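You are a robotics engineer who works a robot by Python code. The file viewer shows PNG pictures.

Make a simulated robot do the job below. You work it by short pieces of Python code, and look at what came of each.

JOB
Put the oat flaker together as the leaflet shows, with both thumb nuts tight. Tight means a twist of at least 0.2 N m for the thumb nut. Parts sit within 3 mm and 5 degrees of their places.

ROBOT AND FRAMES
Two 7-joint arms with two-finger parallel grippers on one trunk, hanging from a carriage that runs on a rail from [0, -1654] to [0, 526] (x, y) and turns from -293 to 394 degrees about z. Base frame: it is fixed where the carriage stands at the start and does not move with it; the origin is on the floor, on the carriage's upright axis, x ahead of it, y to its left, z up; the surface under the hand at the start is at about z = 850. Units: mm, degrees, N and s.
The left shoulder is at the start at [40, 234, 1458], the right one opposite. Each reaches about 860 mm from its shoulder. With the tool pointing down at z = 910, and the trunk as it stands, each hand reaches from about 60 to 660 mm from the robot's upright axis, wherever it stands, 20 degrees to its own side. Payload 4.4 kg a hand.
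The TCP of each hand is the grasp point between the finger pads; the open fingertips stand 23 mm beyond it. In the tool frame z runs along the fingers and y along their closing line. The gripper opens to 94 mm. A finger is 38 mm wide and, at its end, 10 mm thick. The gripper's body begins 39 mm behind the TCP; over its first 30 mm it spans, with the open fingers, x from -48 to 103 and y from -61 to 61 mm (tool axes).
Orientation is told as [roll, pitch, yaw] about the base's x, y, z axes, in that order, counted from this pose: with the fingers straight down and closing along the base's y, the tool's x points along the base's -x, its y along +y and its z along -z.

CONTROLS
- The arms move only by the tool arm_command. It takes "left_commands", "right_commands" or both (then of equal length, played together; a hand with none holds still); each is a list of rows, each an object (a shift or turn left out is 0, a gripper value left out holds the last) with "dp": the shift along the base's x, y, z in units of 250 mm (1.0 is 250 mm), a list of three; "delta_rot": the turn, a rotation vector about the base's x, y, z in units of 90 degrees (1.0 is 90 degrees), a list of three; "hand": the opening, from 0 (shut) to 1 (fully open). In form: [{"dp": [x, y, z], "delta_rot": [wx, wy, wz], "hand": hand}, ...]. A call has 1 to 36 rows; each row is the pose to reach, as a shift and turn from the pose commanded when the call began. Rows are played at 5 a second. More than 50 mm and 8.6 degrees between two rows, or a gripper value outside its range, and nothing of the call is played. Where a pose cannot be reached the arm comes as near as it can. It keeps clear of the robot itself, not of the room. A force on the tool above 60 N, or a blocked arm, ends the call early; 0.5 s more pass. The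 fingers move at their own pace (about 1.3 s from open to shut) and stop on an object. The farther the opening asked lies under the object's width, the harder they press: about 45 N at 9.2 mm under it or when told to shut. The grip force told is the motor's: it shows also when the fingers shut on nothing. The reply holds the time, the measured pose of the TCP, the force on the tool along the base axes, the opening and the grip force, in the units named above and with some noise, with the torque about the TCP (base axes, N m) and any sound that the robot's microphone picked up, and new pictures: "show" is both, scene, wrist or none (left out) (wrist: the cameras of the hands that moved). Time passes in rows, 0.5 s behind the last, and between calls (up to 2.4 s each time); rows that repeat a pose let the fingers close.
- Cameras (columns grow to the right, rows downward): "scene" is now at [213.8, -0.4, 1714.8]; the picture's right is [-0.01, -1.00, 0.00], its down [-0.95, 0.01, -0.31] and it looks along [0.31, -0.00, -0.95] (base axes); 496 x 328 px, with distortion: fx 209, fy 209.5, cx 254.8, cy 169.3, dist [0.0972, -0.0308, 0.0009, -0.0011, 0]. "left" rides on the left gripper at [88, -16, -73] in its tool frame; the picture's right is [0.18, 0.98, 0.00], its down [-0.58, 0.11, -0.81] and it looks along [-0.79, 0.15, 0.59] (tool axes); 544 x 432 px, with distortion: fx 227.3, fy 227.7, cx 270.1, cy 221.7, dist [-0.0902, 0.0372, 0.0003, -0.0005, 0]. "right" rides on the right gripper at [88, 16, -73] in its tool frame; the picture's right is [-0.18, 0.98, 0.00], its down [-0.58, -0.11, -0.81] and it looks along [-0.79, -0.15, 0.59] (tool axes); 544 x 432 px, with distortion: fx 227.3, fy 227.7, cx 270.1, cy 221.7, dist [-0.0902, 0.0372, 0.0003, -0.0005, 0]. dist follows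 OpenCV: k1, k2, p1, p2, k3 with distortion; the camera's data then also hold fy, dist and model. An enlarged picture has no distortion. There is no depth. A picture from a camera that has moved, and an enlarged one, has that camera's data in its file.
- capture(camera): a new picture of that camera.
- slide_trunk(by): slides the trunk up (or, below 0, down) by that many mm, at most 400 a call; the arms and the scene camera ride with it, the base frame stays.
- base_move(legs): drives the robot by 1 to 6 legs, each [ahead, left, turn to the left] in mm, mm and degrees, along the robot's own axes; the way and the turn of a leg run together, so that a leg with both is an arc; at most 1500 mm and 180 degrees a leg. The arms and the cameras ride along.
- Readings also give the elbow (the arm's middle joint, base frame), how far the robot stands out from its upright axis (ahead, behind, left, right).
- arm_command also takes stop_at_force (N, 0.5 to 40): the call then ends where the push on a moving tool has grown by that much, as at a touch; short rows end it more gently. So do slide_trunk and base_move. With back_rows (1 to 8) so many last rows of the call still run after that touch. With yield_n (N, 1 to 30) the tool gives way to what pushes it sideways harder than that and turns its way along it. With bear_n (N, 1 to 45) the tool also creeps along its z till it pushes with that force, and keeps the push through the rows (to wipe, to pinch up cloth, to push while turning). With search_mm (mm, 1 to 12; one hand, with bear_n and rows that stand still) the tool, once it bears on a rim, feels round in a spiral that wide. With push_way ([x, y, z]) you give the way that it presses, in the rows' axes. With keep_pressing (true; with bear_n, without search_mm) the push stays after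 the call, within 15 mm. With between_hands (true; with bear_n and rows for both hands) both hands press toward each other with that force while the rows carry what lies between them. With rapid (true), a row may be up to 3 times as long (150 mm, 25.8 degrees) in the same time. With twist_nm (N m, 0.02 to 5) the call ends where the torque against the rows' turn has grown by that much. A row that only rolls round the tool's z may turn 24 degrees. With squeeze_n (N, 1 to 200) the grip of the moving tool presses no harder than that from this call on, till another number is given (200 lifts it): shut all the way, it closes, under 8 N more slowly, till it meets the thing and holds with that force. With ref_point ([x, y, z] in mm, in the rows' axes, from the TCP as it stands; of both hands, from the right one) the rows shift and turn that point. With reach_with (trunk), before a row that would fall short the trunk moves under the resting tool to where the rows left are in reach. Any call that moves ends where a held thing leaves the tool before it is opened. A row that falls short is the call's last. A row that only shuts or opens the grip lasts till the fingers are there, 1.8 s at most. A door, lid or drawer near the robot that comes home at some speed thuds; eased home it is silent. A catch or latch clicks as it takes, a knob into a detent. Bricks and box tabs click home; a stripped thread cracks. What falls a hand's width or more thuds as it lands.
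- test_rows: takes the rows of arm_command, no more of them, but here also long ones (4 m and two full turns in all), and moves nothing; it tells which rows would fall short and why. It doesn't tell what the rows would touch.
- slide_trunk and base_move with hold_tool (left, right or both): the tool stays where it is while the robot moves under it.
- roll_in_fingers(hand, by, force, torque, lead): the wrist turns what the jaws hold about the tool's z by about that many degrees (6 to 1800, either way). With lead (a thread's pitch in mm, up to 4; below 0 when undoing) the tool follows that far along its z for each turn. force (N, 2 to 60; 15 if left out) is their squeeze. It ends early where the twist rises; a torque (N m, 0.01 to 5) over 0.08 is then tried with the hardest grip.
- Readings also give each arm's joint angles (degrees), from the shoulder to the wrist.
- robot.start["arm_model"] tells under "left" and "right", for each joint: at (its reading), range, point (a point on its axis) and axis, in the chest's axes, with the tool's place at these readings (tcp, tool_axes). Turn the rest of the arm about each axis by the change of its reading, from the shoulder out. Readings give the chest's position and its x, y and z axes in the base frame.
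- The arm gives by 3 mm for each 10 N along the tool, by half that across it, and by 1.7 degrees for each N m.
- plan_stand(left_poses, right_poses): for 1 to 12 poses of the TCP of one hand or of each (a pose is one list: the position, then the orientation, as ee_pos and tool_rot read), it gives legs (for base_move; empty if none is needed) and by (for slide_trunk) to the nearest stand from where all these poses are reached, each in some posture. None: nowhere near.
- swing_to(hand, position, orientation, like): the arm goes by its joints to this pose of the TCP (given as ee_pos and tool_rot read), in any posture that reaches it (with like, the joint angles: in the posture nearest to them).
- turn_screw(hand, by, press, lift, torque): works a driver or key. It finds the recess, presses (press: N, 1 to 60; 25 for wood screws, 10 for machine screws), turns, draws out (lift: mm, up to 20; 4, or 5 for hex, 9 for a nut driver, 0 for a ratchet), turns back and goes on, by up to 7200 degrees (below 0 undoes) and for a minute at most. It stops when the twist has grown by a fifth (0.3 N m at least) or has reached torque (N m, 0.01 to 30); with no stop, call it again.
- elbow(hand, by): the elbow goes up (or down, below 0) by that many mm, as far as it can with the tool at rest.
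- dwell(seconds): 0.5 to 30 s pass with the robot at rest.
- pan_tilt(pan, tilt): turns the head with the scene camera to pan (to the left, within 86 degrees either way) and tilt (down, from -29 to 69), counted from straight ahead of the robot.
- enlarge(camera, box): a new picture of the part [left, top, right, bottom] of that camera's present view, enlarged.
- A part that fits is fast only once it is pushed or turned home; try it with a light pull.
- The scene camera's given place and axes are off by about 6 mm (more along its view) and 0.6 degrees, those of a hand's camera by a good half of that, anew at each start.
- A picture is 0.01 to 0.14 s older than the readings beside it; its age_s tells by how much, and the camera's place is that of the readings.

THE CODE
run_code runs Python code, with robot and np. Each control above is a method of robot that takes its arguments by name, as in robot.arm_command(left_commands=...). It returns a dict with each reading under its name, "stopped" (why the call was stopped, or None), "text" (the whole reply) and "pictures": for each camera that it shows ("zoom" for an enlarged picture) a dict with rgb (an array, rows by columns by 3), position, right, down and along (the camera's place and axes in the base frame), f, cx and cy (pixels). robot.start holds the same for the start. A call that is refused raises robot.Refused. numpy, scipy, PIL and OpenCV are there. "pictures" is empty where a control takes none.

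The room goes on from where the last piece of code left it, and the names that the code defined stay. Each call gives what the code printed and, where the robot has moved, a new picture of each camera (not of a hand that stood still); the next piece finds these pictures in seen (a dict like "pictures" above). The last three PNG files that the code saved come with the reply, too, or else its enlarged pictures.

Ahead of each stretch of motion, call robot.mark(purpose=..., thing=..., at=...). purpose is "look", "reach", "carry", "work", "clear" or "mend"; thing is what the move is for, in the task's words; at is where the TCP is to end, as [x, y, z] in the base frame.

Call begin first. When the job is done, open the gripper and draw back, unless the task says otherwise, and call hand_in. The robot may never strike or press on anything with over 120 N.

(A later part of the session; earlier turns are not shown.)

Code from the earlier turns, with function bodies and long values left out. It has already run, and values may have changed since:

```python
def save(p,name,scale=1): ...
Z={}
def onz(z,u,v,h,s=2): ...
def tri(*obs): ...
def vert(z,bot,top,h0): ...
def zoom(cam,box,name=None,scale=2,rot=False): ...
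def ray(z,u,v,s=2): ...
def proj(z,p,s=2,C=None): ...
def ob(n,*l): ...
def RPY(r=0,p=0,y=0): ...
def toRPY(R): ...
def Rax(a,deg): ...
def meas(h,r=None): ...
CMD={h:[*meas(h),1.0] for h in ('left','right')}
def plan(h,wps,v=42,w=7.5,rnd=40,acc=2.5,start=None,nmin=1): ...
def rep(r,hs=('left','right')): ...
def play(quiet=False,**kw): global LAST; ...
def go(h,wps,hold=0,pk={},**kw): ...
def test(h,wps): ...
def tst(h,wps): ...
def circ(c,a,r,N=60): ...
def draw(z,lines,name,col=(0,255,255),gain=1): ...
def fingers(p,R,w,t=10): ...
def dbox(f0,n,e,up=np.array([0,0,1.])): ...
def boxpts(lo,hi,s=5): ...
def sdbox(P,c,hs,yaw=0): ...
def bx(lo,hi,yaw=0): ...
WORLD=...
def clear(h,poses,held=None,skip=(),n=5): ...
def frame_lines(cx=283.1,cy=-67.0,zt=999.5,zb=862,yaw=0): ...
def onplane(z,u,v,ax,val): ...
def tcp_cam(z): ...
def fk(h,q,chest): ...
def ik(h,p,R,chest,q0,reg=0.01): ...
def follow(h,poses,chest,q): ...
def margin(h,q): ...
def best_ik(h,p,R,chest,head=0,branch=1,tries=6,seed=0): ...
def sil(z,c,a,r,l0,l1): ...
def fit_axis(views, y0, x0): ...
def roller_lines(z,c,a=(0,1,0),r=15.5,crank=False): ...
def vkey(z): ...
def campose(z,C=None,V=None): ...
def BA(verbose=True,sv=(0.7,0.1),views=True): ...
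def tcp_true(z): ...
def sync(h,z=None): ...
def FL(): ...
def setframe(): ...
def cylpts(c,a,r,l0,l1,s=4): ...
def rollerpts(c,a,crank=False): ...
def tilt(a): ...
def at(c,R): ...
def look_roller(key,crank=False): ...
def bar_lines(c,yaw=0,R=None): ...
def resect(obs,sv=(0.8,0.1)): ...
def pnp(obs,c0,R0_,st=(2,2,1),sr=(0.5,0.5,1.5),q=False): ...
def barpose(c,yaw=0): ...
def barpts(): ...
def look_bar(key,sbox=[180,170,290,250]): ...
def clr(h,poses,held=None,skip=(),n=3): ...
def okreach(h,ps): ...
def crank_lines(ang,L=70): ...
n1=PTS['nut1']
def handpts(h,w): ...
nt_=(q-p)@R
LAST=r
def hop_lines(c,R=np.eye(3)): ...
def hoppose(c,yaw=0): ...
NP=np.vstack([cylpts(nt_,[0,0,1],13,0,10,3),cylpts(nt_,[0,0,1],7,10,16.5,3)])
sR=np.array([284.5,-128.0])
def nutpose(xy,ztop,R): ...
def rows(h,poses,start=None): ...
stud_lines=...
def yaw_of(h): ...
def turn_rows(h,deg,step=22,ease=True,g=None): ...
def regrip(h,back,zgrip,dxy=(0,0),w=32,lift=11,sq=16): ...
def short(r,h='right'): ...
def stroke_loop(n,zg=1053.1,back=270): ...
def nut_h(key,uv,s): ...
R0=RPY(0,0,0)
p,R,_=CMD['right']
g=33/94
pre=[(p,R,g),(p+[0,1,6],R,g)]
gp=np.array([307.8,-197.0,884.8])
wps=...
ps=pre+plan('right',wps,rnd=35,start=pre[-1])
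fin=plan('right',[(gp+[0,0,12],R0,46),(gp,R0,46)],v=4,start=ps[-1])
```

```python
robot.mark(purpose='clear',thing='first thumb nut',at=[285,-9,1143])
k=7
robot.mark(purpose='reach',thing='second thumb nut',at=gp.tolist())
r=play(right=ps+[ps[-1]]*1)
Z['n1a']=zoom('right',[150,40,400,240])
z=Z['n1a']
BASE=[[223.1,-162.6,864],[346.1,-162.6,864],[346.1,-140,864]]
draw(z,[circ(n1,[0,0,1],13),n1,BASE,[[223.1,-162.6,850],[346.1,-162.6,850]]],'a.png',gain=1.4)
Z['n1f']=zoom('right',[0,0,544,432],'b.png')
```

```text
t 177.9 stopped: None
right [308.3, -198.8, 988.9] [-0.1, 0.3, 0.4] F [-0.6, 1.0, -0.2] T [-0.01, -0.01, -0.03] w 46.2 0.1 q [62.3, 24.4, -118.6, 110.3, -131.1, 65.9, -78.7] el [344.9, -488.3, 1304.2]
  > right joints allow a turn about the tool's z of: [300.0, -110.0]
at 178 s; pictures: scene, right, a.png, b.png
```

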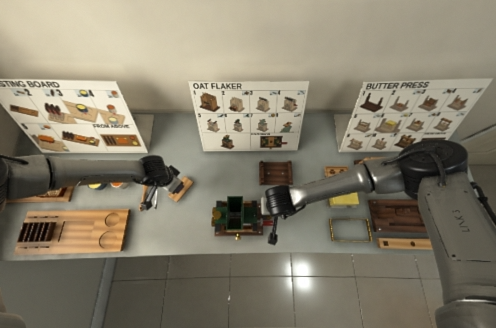

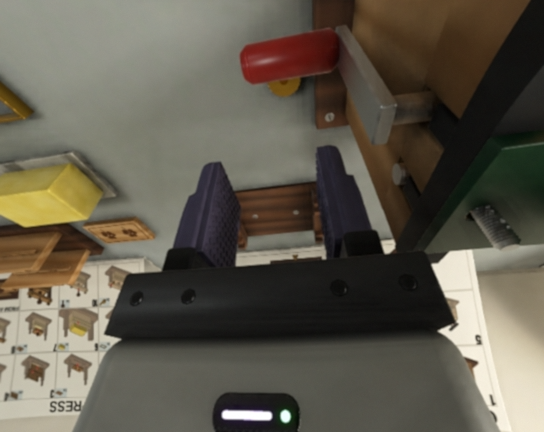

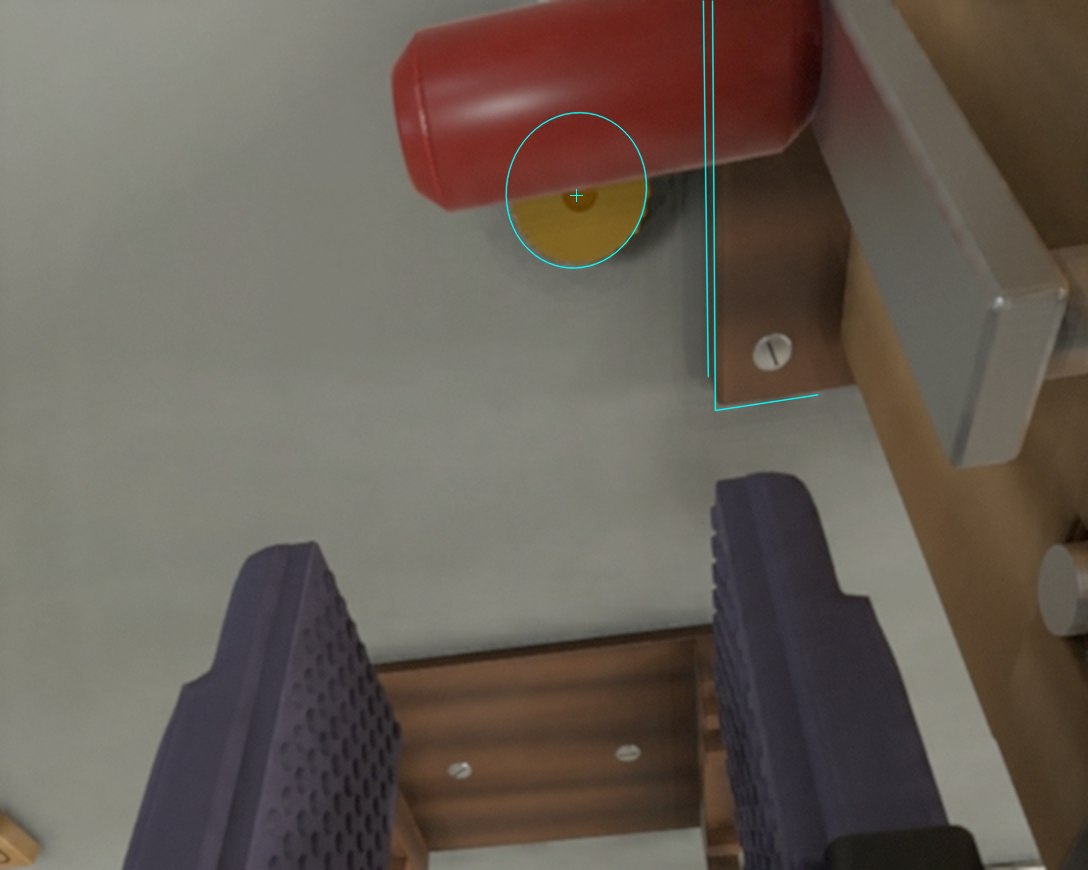

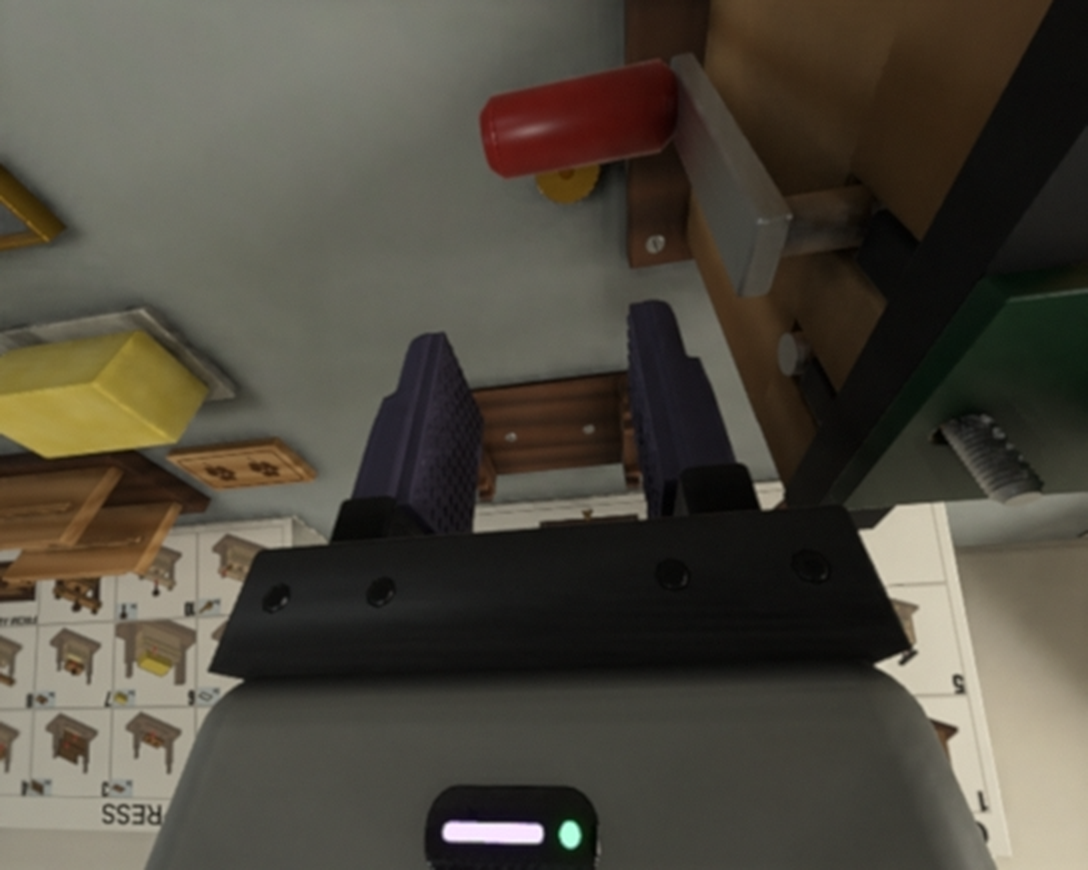

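```python
z=zoom('right',[230,10,450,190]); Z['n1b']=z
def boxlines(c,hs):
    L=[]
    for ax in range(3):
        o=[i for i in range(3) if i!=ax]
        for s1 in (-1,1):
            for s2 in (-1,1):
                a=np.array(c,float); a[o[0]]+=s1*hs[o[0]]; a[o[1]]+=s2*hs[o[1]]; b=a.copy(); a[ax]-=hs[ax]; b[ax]+=hs[ax]; L.append([a,b])
    return L
L=boxlines(*WORLD['carm'][:2])+[circ([266,-210,911],[0,1,0],9.5),circ([266,-160,911],[0,1,0],9.5),circ(n1,[0,0,1],13),BASE,circ([299.5,-140,981],[0,1,0],4)]
draw(z,L,'a.png',gain=1.5)
print(tcp_true(z)[0],toRPY(tcp_true(z)[1]))
```

```text
[ 308.5 -198.3  989.5] [0.1 0.2 0.6]
at 178 s; pictures: a.png
```

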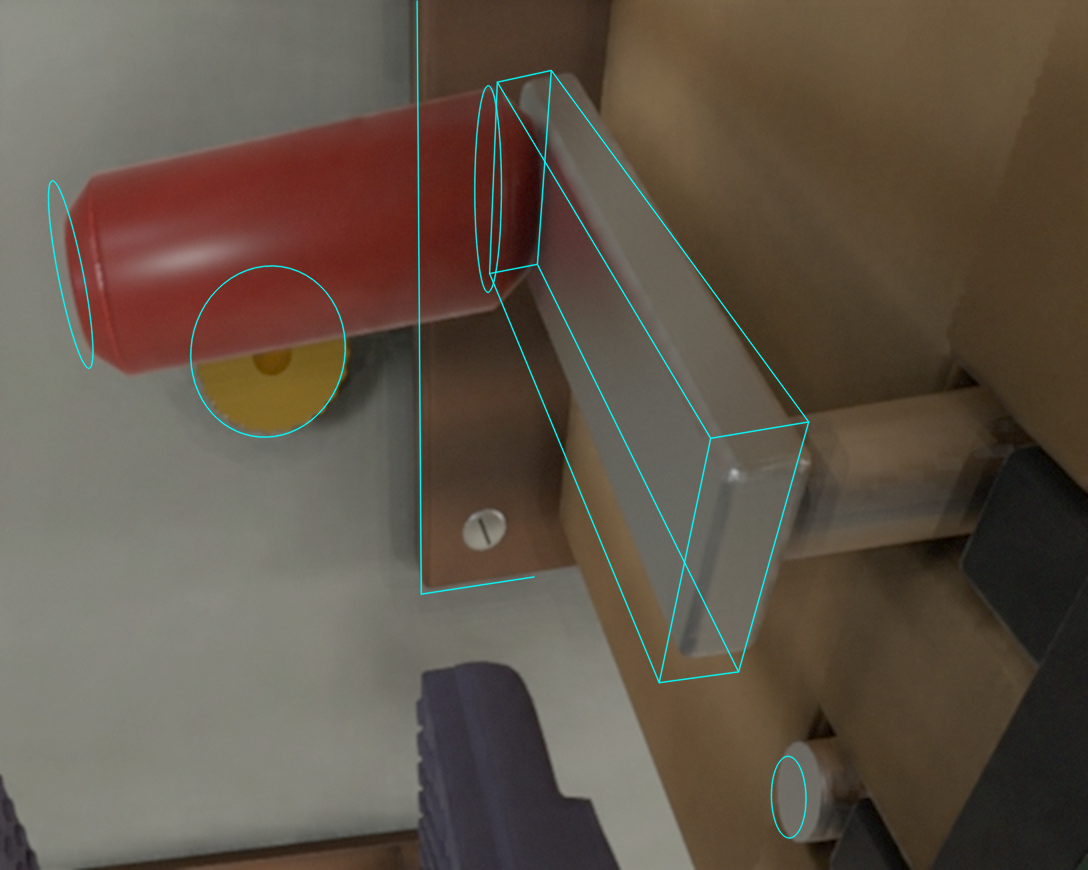

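```python
hv=np.array([308.0,-197.0,896.0])
ps=plan('right',[([309,-198.5,945],R0,46),(hv,R0,46)],v=10,rnd=20,acc=1.5)
clr('right',ps,n=4)
r=play(right=ps+[ps[-1]],stop_at_force=4)
z=zoom('right',[200,60,400,220]); Z['n1c']=z
draw(z,[circ(n1,[0,0,1],13),n1,BASE],'a.png',gain=1.7)
print(tcp_true(z)[0],toRPY(tcp_true(z)[1]))
```

```text
[(('body', 'carm'), (3.0, 10)), (('body', 'axle'), (6.0, 10)), (('rail', 'carm'), (8.0, 10)), (('rail', 'wallR'), (8.2, 10))]
t 182.2 stopped: None
right [308.1, -198.1, 895.5] [0.0, 0.3, 0.4] F [0.2, -0.8, 0.5] T [0.02, 0.04, 0.04] w 46.2 0.1 q [53.7, 19.7, -120.5, 93.6, -134.8, 57.0, -82.8] el [322.9, -458.3, 1251.4]
  > right joints allow a turn about the tool's z of: [300.0, -110.0]
[ 308.1 -196.7  896. ] [-0.1  0.1  0.5]
at 182 s; pictures: scene, right, a.png
```

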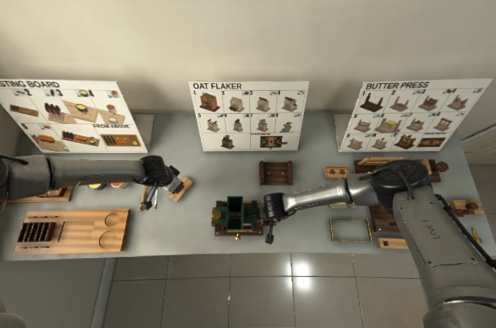

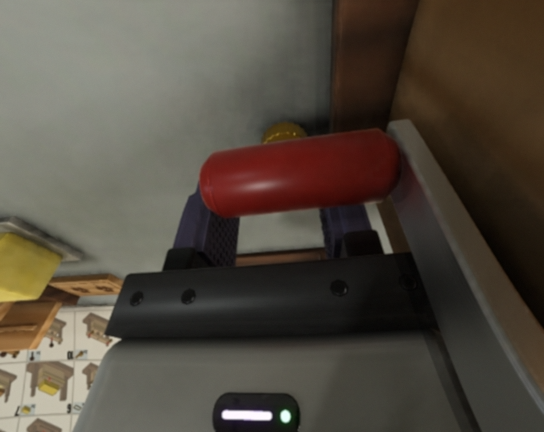

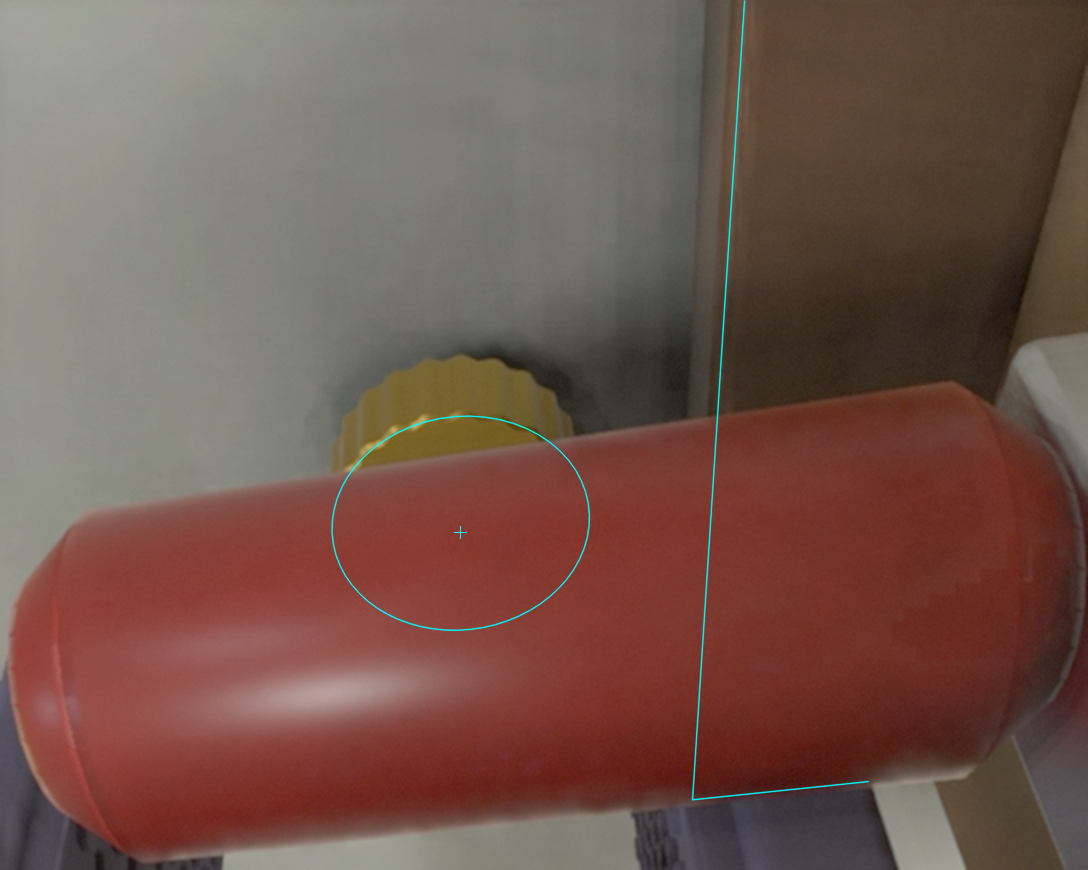

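```python
gp=np.array([307.8,-197.4,884.6])
ps=plan('right',[(gp+[0,0,8],R0,46),(gp,R0,46)],v=2.5,acc=1,rnd=1)
r=play(right=ps+[ps[-1]],stop_at_force=3)
z=zoom('right',[200,60,400,220]); Z['n1d']=z
draw(z,[circ(n1,[0,0,1],13),n1,BASE],'a.png',gain=1.7)
print(tcp_true(z)[0],toRPY(tcp_true(z)[1]))
```

```text
t 183.9 stopped: stopped in row 6 (right hand): the force on the tool changed by as much as was asked; the commanded pose now lies on the row's line, as far along as the tool got
right [307.4, -196.0, 887.2] [0.0, 0.2, 0.4] F [0.0, -0.2, 0.7] T [0.03, -0.04, 0.0] w 46.2 0.0 q [52.9, 19.3, -120.6, 92.1, -135.1, 56.1, -83.1] el [319.2, -456.7, 1248.2]
  > right joints allow a turn about the tool's z of: [300.0, -110.0]
  > stopped in row 6 (right hand): the force on the tool changed by as much as was asked; the commanded pose now lies on the row's line, as far along as the tool got
[ 307.2 -194.6  886.9] [0.1 0.2 0.5]
at 184 s; pictures: scene, right, a.png
```

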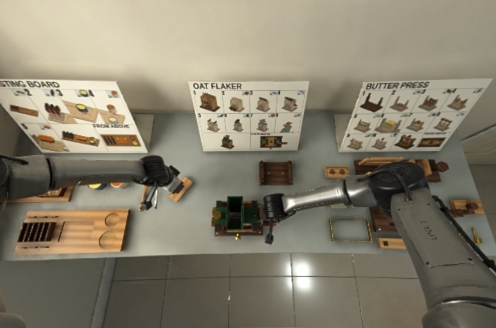

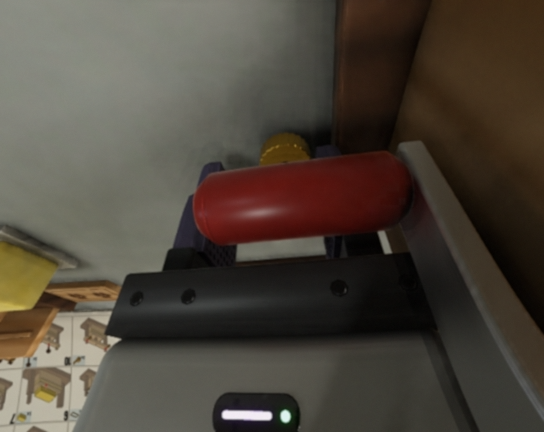

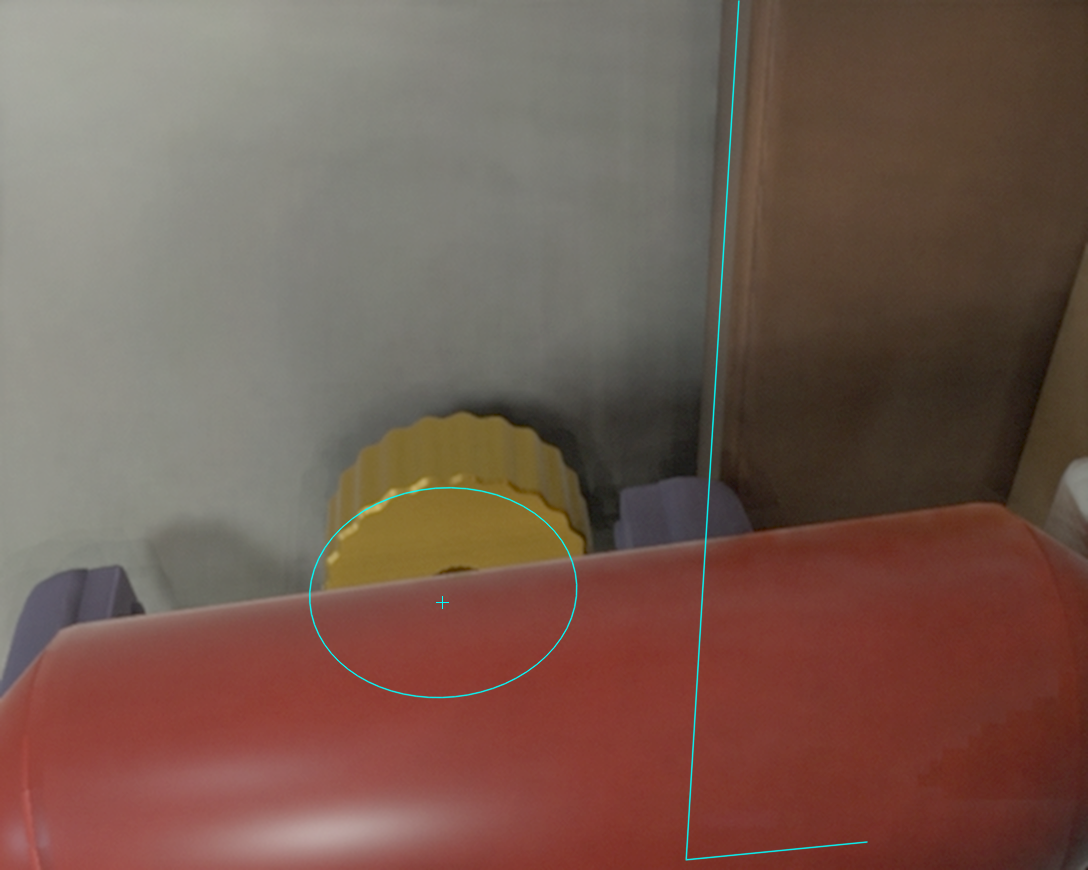

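```python
p,R,g=CMD['right']; g2=40/94
ps=[(p+[0,-0.3,0.6],R,g2),(p+[0,-0.6,0.6],R,g2),(p+[0,-0.6,0.6],R,g2),(p+[0,-0.6,-0.8],R,g2),(p+[0,-0.6,-2.5],R,g2),(p+[0,-0.6,-2.5],R,g2)]
r=play(right=ps,stop_at_force=3,squeeze_n=16)
z=zoom('right',[200,60,400,220]); Z['n1e']=z
draw(z,[circ(n1,[0,0,1],13),n1,BASE],'a.png',gain=1.7)
print(tcp_true(z)[0],toRPY(tcp_true(z)[1]))
```

```text
t 185.8 stopped: None
right [307.1, -198.0, 884.2] [0.0, 0.1, 0.1] F [0.4, -1.2, -0.1] T [-0.01, 0.03, 0.01] w 40.6 0.1 q [52.6, 19.3, -120.6, 91.6, -135.2, 55.8, -83.0] el [317.6, -454.6, 1249.4]
  > right joints allow a turn about the tool's z of: [300.0, -110.0]
[ 307.9 -197.4  885.2] [0.1 0.1 0.1]
at 186 s; pictures: scene, right, a.png
```

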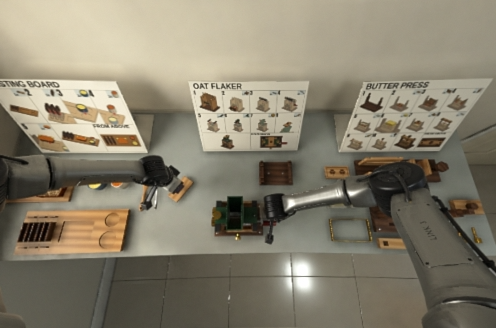

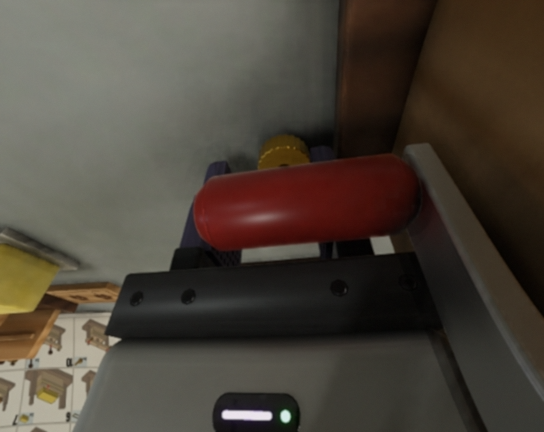

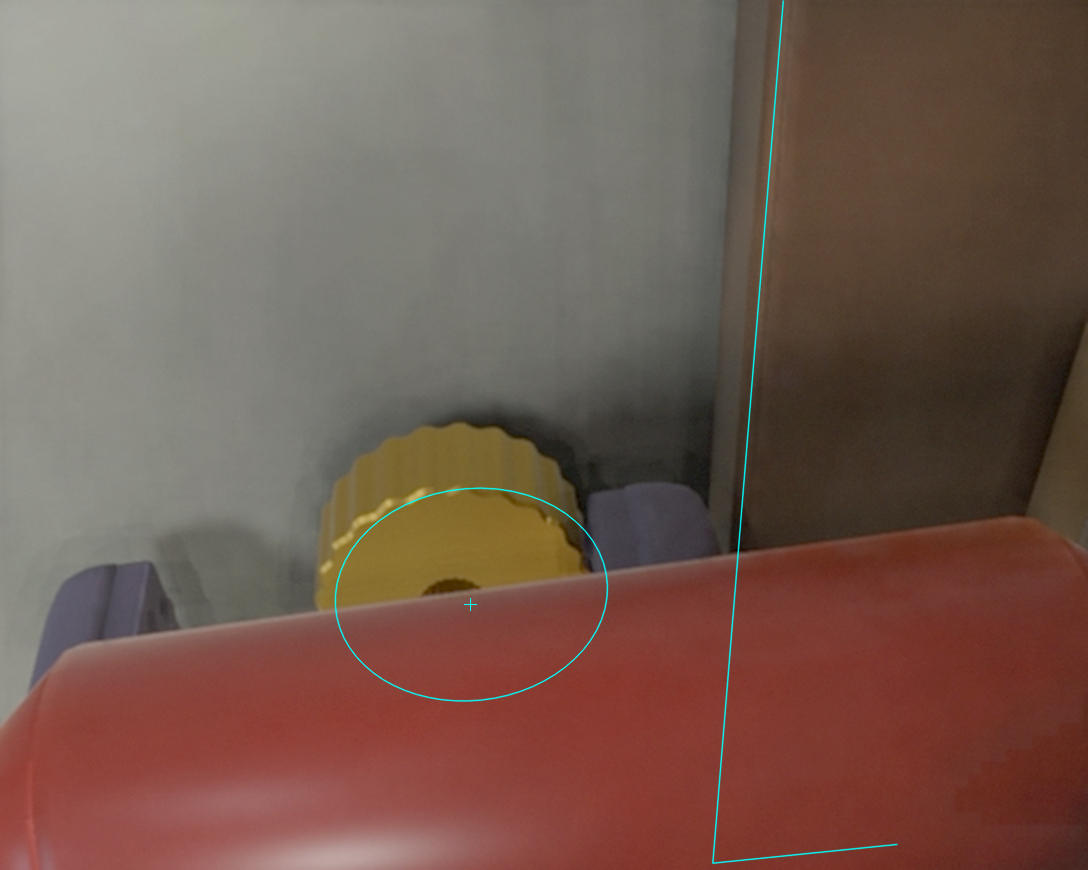

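```python
p,R,g=CMD['right']
ps=[(p,R,34/94),(p,R,28/94),(p,R,0),(p,R,0)]
r=play(right=ps,squeeze_n=20)
z=zoom('right',[200,60,400,220]); Z['n1g']=z
draw(z,[circ(n1+[0,-9,0],[0,0,1],13),n1+[0,-9,0],BASE],'a.png',gain=1.7)
print(tcp_true(z)[0],toRPY(tcp_true(z)[1]))
```

```text
t 187.4 stopped: None
right [307.0, -198.3, 884.2] [0.0, 0.1, 0.1] F [-0.2, 0.0, -0.2] T [0.01, -0.06, 0.01] w 24.9 17.9 q [52.6, 19.3, -120.6, 91.6, -135.2, 55.8, -83.1] el [319.7, -455.2, 1249.4]
  > left_mean force: [-0.23, -0.1, -0.03]
  > right_mean force: [0.11, -0.09, 0.13]
  > right joints allow a turn about the tool's z of: [300.0, -110.0]
[ 307.8 -197.7  885.2] [0.1 0.1 0.2]
at 187 s; pictures: scene, right, a.png
```

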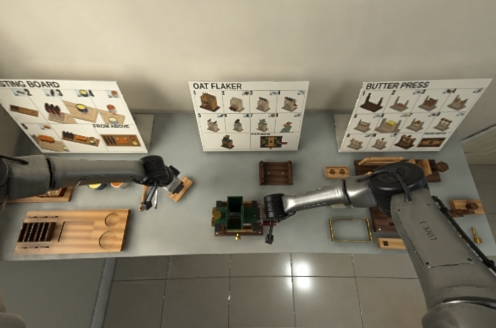

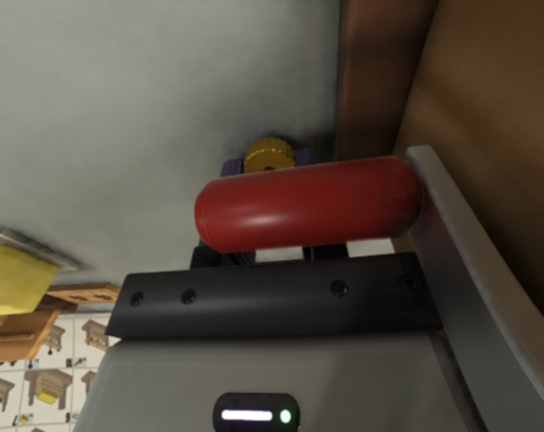

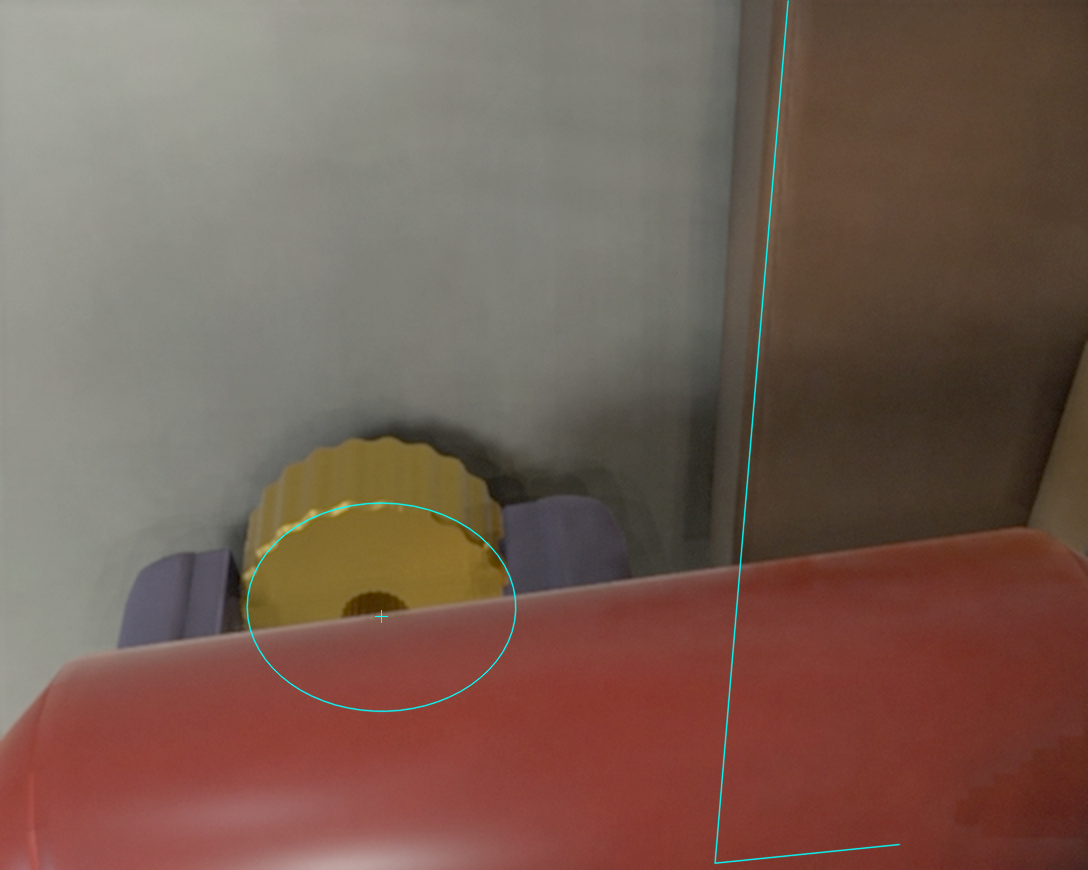

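```python
nt_old=nt_.copy(); NP2=NP+np.array([12,0,0.5]); nt_=np.array([12.0,0,18.0])
p,R,g=CMD['right']
hov=nutpose(sR,1030.5+16.7+15,R0); print(hov)
wps=[(p+[1.5,-3,20],R0,0),([311,-206,960],R0,0),([308,-204,1092],R0,0),(hov+[0,-12,6],R0,0),(hov,R0,0)]
ps=[(p+[0.2,-0.3,2],R0,0)]; ps+=plan('right',wps,v=32,rnd=35,acc=3,start=ps[0])
print(len(ps)); c=clr('right',ps,held=(NP2,25),n=8); ok=okreach('right',ps)
if ok and c>1.5:
    robot.mark(purpose='carry',thing='second thumb nut',at=nutpose(sR,1038,R0).tolist())
    r=play(right=ps+[ps[-1]]*2)
    z=zoom('right',[200,70,350,200]); Z['n1h']=z; pt,Rt=tcp_true(z); print(pt,toRPY(Rt))
    draw(z,stud_lines(sR)+[circ(pt+Rt@nt_,Rt[:,2],13),pt+Rt@nt_],'a.png',gain=1.5)
```

```text
[ 296.5 -128.  1080.2]
13
[(('body', 'carm'), (2.6, 0)), (('held', 'counter'), (2.7, 0)), (('body', 'axle'), (5.6, 0)), (('rail', 'carm'), (7.6, 0)), (('rail', 'wallR'), (8.1, 0)), (('body', 'wallR'), (8.1, 0)), (('wrist', 'carm'), (8.1, 0)), (('held', 'handle'), (9.6, 3))]
every row is in reach
t 190.5 stopped: None
right [296.3, -130.3, 1079.8] [0.0, 0.1, -0.4] F [-0.3, 0.5, 0.6] T [-0.02, -0.01, -0.03] w 24.9 18.2 q [67.3, 16.5, -111.2, 117.6, -122.7, 77.6, -70.7] el [377.2, -439.8, 1325.1]
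  > left_mean force: [0.46, -0.11, 0.0]
  > right_mean force: [0.18, 0.27, -0.57]
  > right joints allow a turn about the tool's z of: [280.0, -130.0]
[ 296.5 -130.6 1079.8] [ 0.1  0.1 -0.3]
at 191 s; pictures: scene, right, a.png
```

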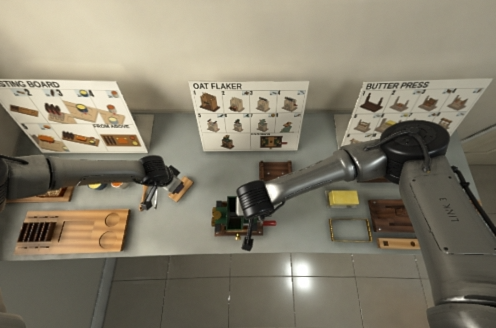

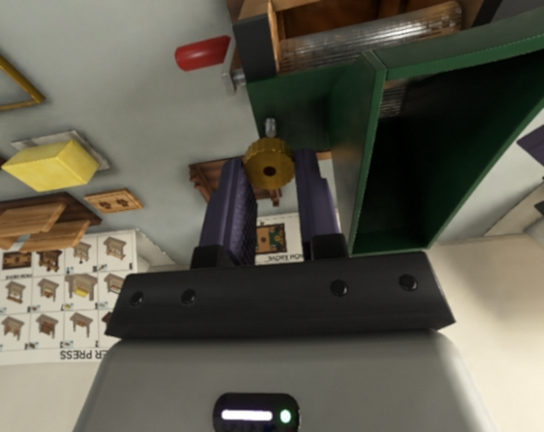

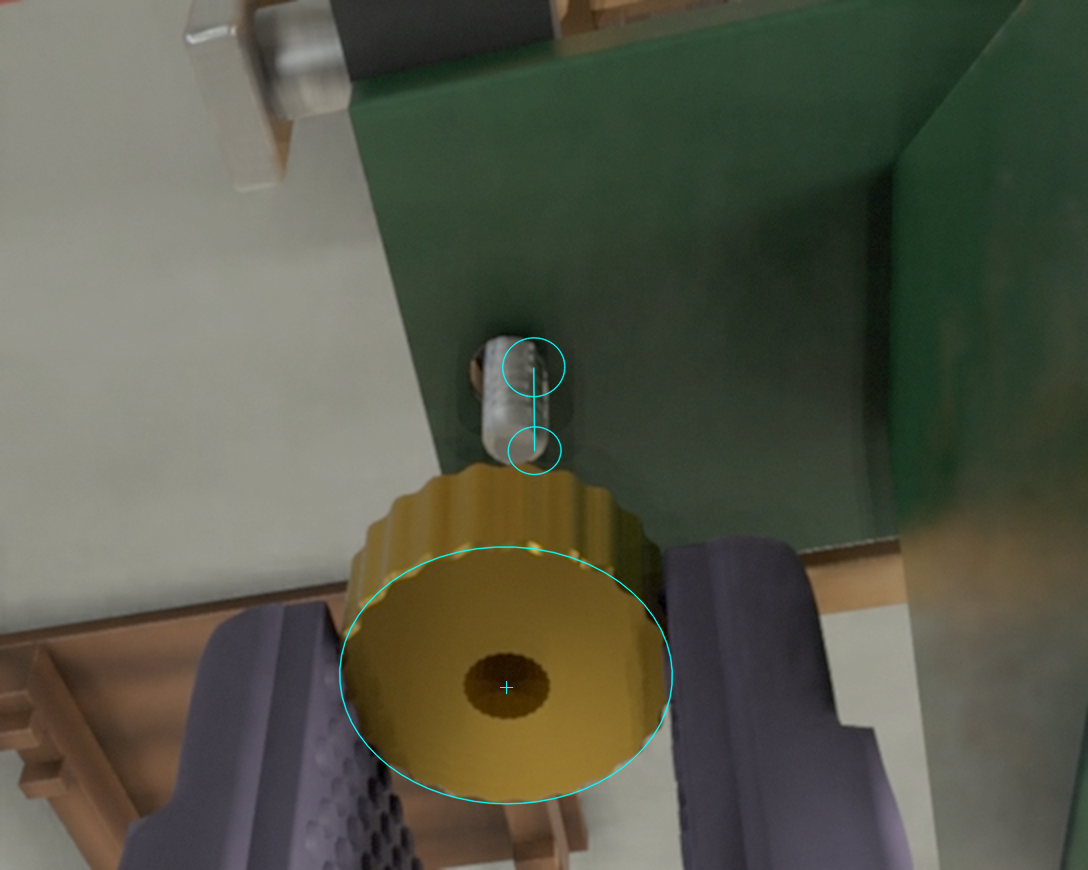

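```python
z=zoom('right',[225,108,315,190]); Z['n1i']=z; pt,Rt=tcp_true(z); print(pt,toRPY(Rt))
ax=[pt+Rt@(nt_+[0,0,d]) for d in (0,1079.9-18-1030.5,1079.9-18-1016.8)]
draw(z,[circ(ax[0],Rt[:,2],13),circ(ax[0],Rt[:,2],3.3),circ(ax[1],Rt[:,2],2.4),circ(ax[2],Rt[:,2],3),ax],'a.png',gain=1.6)
print(proj(z,np.array(ax)))
```

```text
[ 296.5 -130.6 1079.8] [ 0.1  0.1 -0.3]
[[536.7 676.5]
 [540.2 301.3]
 [541.5 168.6]]
at 191 s; pictures: a.png
```

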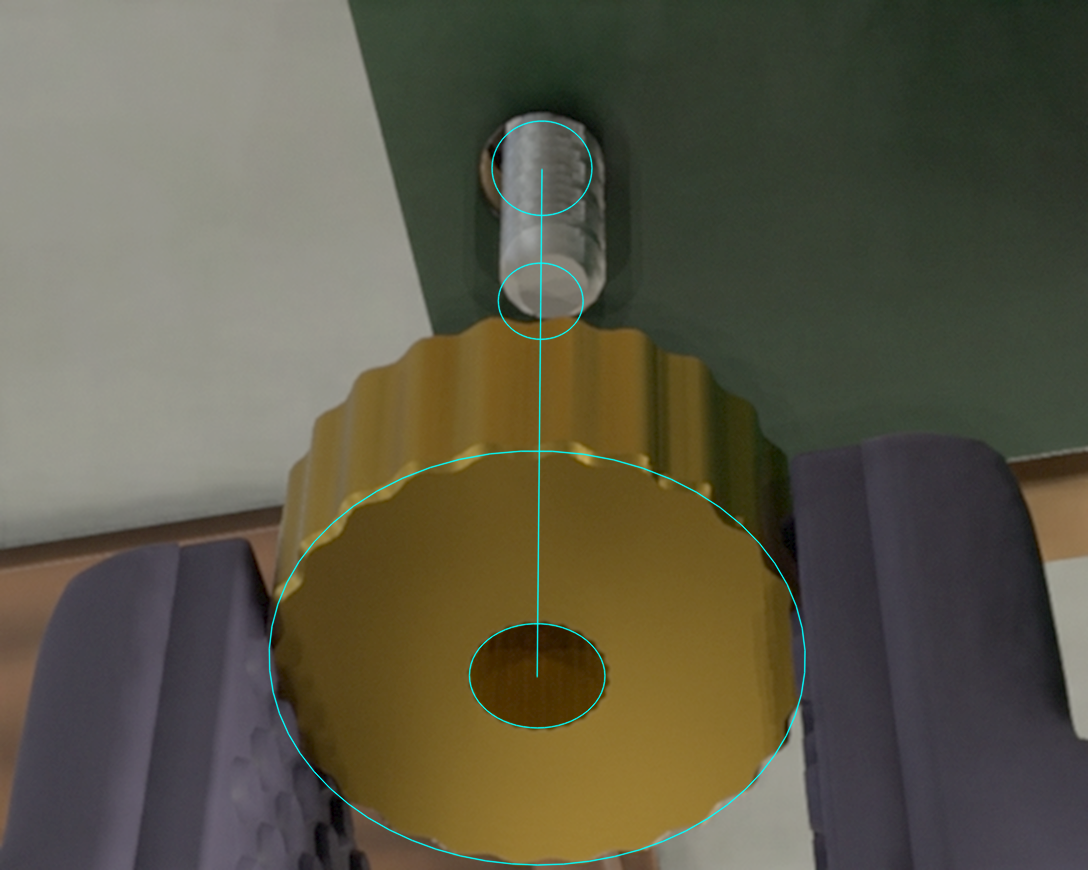

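```python
a=onz(z,553,286,1030.5); b=onz(z,552,160,1016.8); print(a-ax[1],b-ax[2])
d=((a-ax[1])+(b-ax[2]))/2; d[2]=0; d[1]-=0.1; print(d)
p,R,g=CMD['right']; p1=p+d
ps=plan('right',[(p1+[0,0,-6],R,0),(p1+[0,0,-12],R,0)],v=5,acc=1,rnd=2)
ps+=[(p1+[0,0,-12-2*i],R,0) for i in range(1,9)]
r=play(right=ps,stop_at_force=3.5)
z=zoom('right',[200,70,350,200]); Z['n1j']=z; pt,Rt=tcp_true(z); print(pt,toRPY(Rt))
draw(z,[circ(pt+Rt@nt_,Rt[:,2],13),circ(pt+Rt@nt_,Rt[:,2],3.3)],'a.png',gain=1.6)
```

```text
[-0.8  0.9  0. ] [-0.4  0.7  0. ]
[-0.6  0.7  0. ]
t 193.4 stopped: stopped in row 12 (right hand): the force on the tool changed by as much as was asked; the commanded pose now lies on the row's line, as far along as the tool got
right [296.9, -129.2, 1056.3] [-0.1, 0.1, -0.4] F [0.5, -0.1, -0.1] T [-0.03, -0.01, 0.0] w 24.9 17.7 q [65.3, 16.0, -112.6, 114.6, -124.8, 75.7, -71.6] el [365.9, -431.7, 1313.9]
  > right joints allow a turn about the tool's z of: [290.0, -120.0]
  > stopped in row 12 (right hand): the force on the tool changed by as much as was asked; the commanded pose now lies on the row's line, as far along as the tool got
[ 296.2 -128.1 1056.9] [-0.   0.1 -0.4]
at 193 s; pictures: scene, right, a.png
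```

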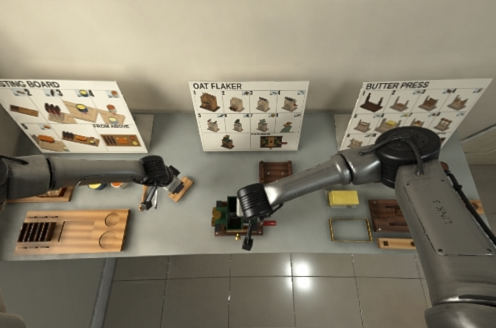

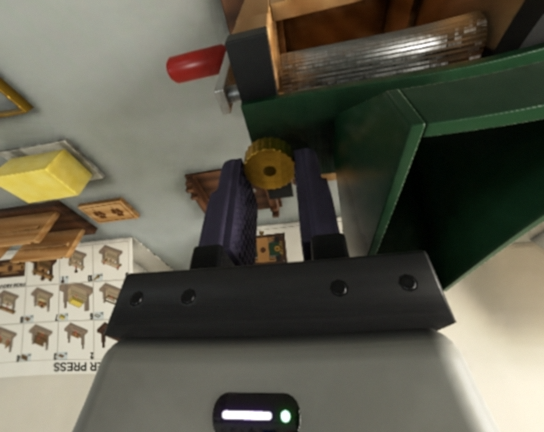

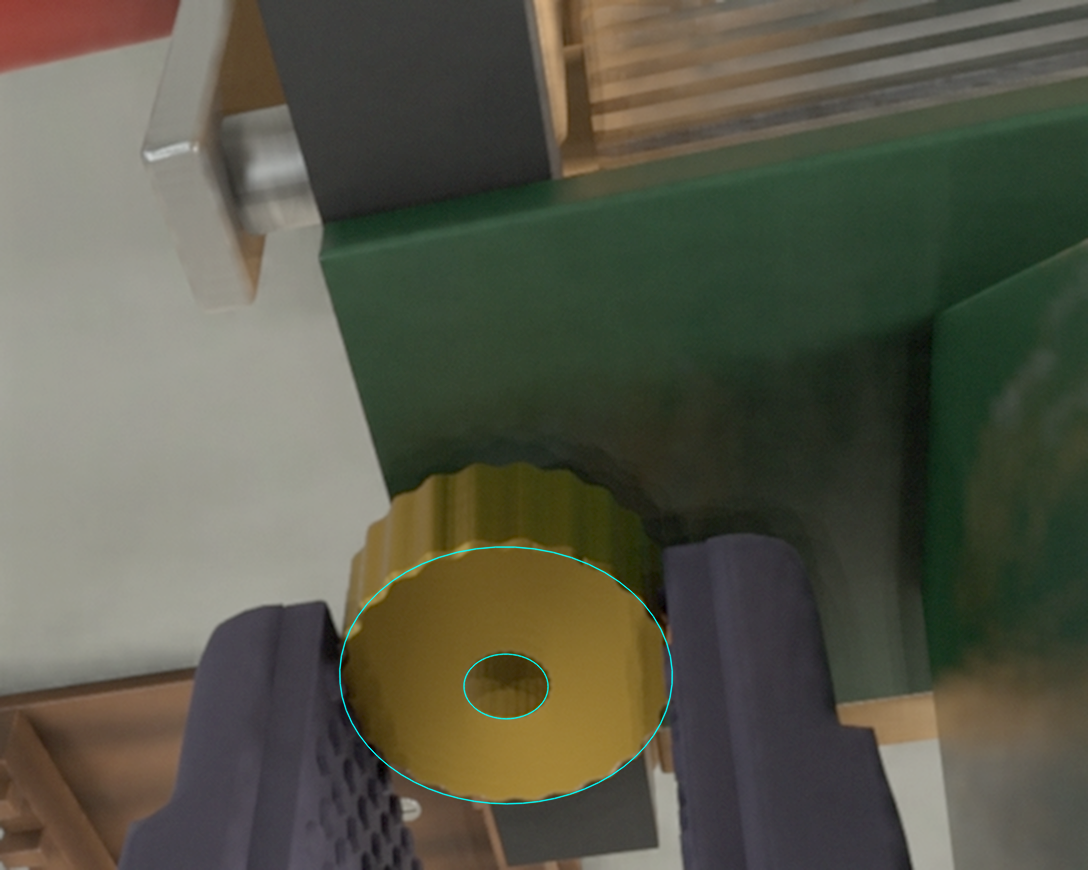

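```python
sync('right',z); p,R,g=CMD['right']; c=p+R@nt_; print(c)
def axis_rows(deg,step=8.2):
    n=int(np.ceil(abs(deg)/step+1)); v=np.ones(n); v[0]=v[-1]=0.5; s=np.cumsum(v)/v.sum()*deg
    return [(c+Rax('z',a)@(p-c),Rax('z',a)@R,0.0) for a in s]
ps=axis_rows(-180)
cl=clr('right',ps,n=4,skip=('studR',)); ok=okreach('right',ps)
if ok and cl>3:
    robot.mark(purpose='work',thing='second thumb nut',at=ps[-1][0].tolist())
    r=play(right=ps,bear_n=2,twist_nm=0.2)
    z=zoom('right',[200,70,350,200]); Z['n1k']=z; pt,Rt=tcp_true(z); print(pt,toRPY(Rt),pt+Rt@nt_)
    draw(z,[circ(pt+Rt@nt_,Rt[:,2],13),circ(pt+Rt@nt_,Rt[:,2],3.3)],'a.png',gain=1.6)
```

```text
[ 284.4 -128.4 1038.7]
[(('rail', 'funnel'), (8.4, 0)), (('fingers', 'plate'), (17.1, 22)), (('fingers', 'funnel'), (19.5, 3)), (('fingers', 'barR'), (21.7, 22))]
every row is in reach
t 198.5 stopped: None
right [273.7, -128.7, 1055.1] [-0.1, 0.0, 179.4] F [3.2, 0.8, 3.3] T [0.02, -0.05, 0.06] w 24.9 17.6 q [26.4, 18.0, -74.2, 117.5, -148.4, 105.3, 82.2] el [207.2, -443.7, 1156.7]
  > right joints allow a turn about the tool's z of: [110.0, -310.0]
[ 271.4 -128.3 1055.4] [  0.   -0.1 179.6] [ 283.4 -128.4 1037.3]
at 199 s; pictures: scene, right, a.png
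```

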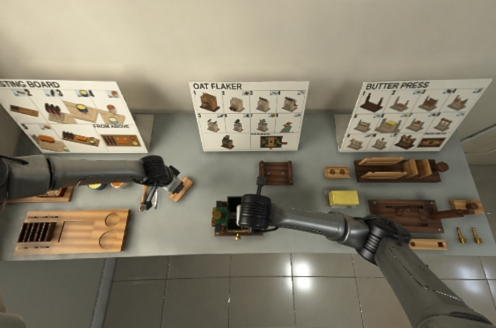

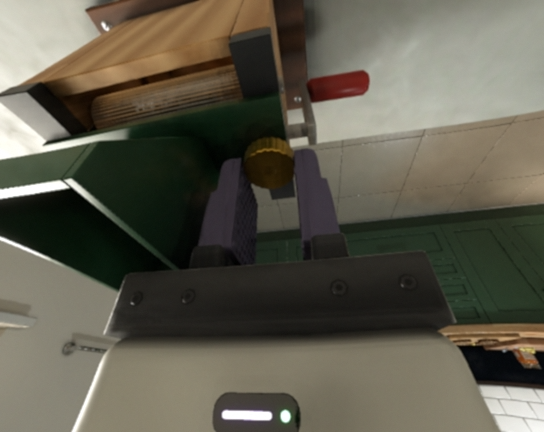

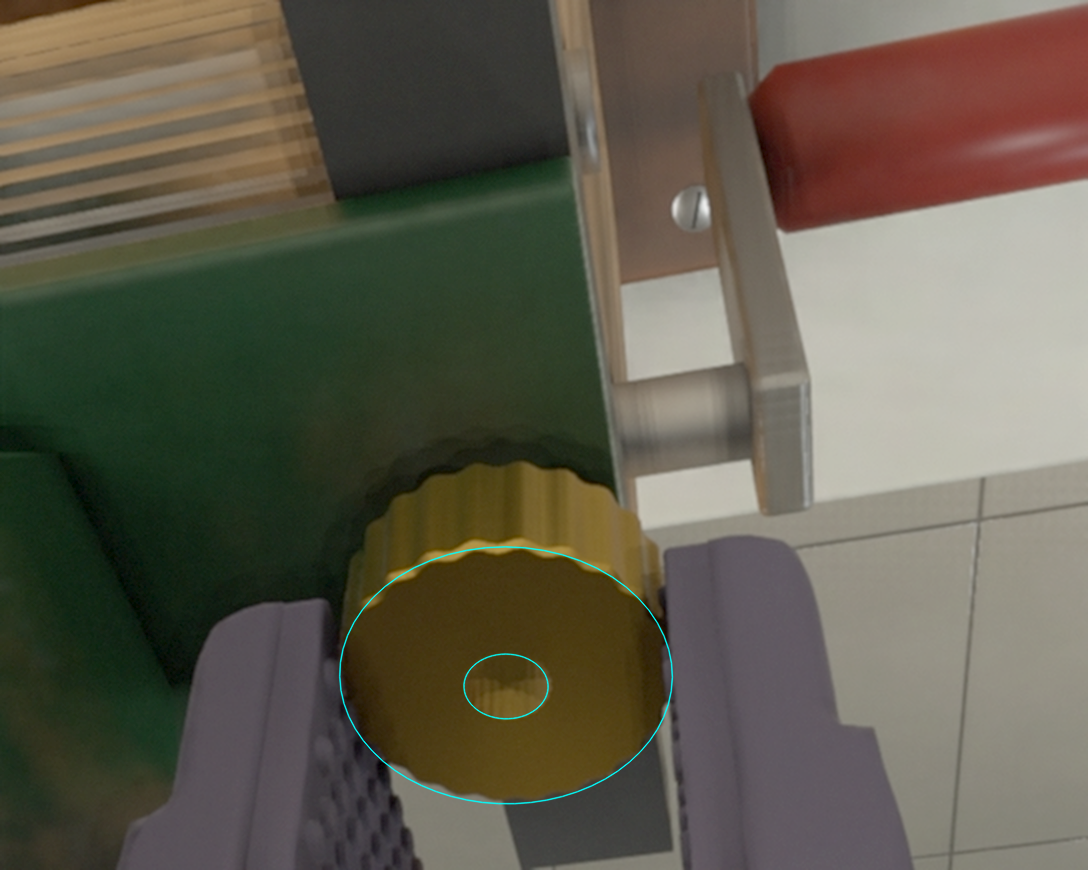

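```python
Rend=ps[-1][1]
CMD['right']=[np.array([ps[-1][0][0],ps[-1][0][1],1055.0]),Rend.copy(),0.0]
p,R,_=CMD['right']; g=32/94; cc=np.array([c[0]+0.3,c[1]+0.1]); up=np.array([cc[0],cc[1],1064.5])
qs=[(p,R,g),(p+(up-p)*np.array([0.45,0.45,0.7]),R,g),(up,R,g)]
back=270; n=int(np.ceil(back/22.5+1)); v=np.ones(n); v[0]=v[-1]=0.5; s=np.cumsum(v)/v.sum()*back
qs+=[(up,Rax('z',a)@R,g) for a in s]; R2=qs[-1][1]; dn=np.array([cc[0],cc[1],1054.0])
qs+=[(up,R2,g),((up+dn)/2,R2,g),(dn,R2,g),(dn,R2,g),(dn,R2,0.0)]
cl=clr('right',qs[:-1],n=4,skip=('studR',)); ok=okreach('right',qs)
if ok and cl>2:
    robot.mark(purpose='work',thing='second thumb nut',at=dn.tolist())
    r=play(right=qs,squeeze_n=16)
    nt_=np.array([0,0,16.5])
    z=zoom('right',[200,110,350,240]); pt,Rt=tcp_true(z); print(pt,toRPY(Rt))
    draw(z,[circ(pt+Rt@nt_,Rt[:,2],13),circ(pt+Rt@nt_,Rt[:,2],3.3)],'a.png',gain=1.6)
```

```text
[(('fingers', 'funnel'), (1.7, 12)), (('rail', 'funnel'), (6.8, 0)), (('fingers', 'plate'), (14.4, 19)), (('fingers', 'barR'), (19.0, 19))]
every row is in reach
at 199 s; pictures: scene
```

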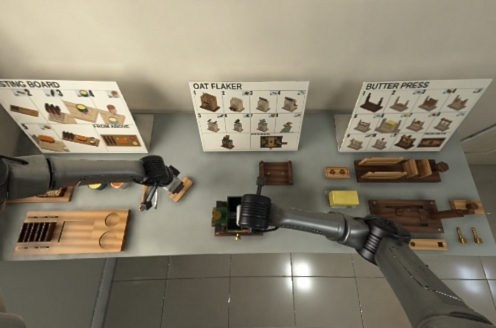

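```python
robot.mark(purpose='work',thing='second thumb nut',at=dn.tolist())
r=play(right=qs,squeeze_n=16)
nt_=np.array([0,0,16.5])
z=zoom('right',[200,110,350,240]); pt,Rt=tcp_true(z); print(pt,toRPY(Rt))
draw(z,[circ(pt+Rt@nt_,Rt[:,2],13),circ(pt+Rt@nt_,Rt[:,2],3.3)],'a.png',gain=1.6)
```

```text
t 204.1 stopped: None
right [286.3, -127.6, 1053.0] [0.3, -0.1, 89.9] F [0.2, 0.6, -0.6] T [-0.01, 0.0, 0.0] w 25.0 13.4 q [82.1, 4.4, -132.7, 115.7, -119.9, 56.2, -146.3] el [407.5, -363.9, 1408.9]
  > left_mean force: [-0.24, -0.04, 0.03]
  > right_mean force: [-0.18, -0.01, -0.02]
  > right joints allow a turn about the tool's z of: [360.0, -40.0]
[ 284.1 -128.3 1054.1] [ 0.4 -0.1 90. ]
at 204 s; pictures: scene, right, a.png
```

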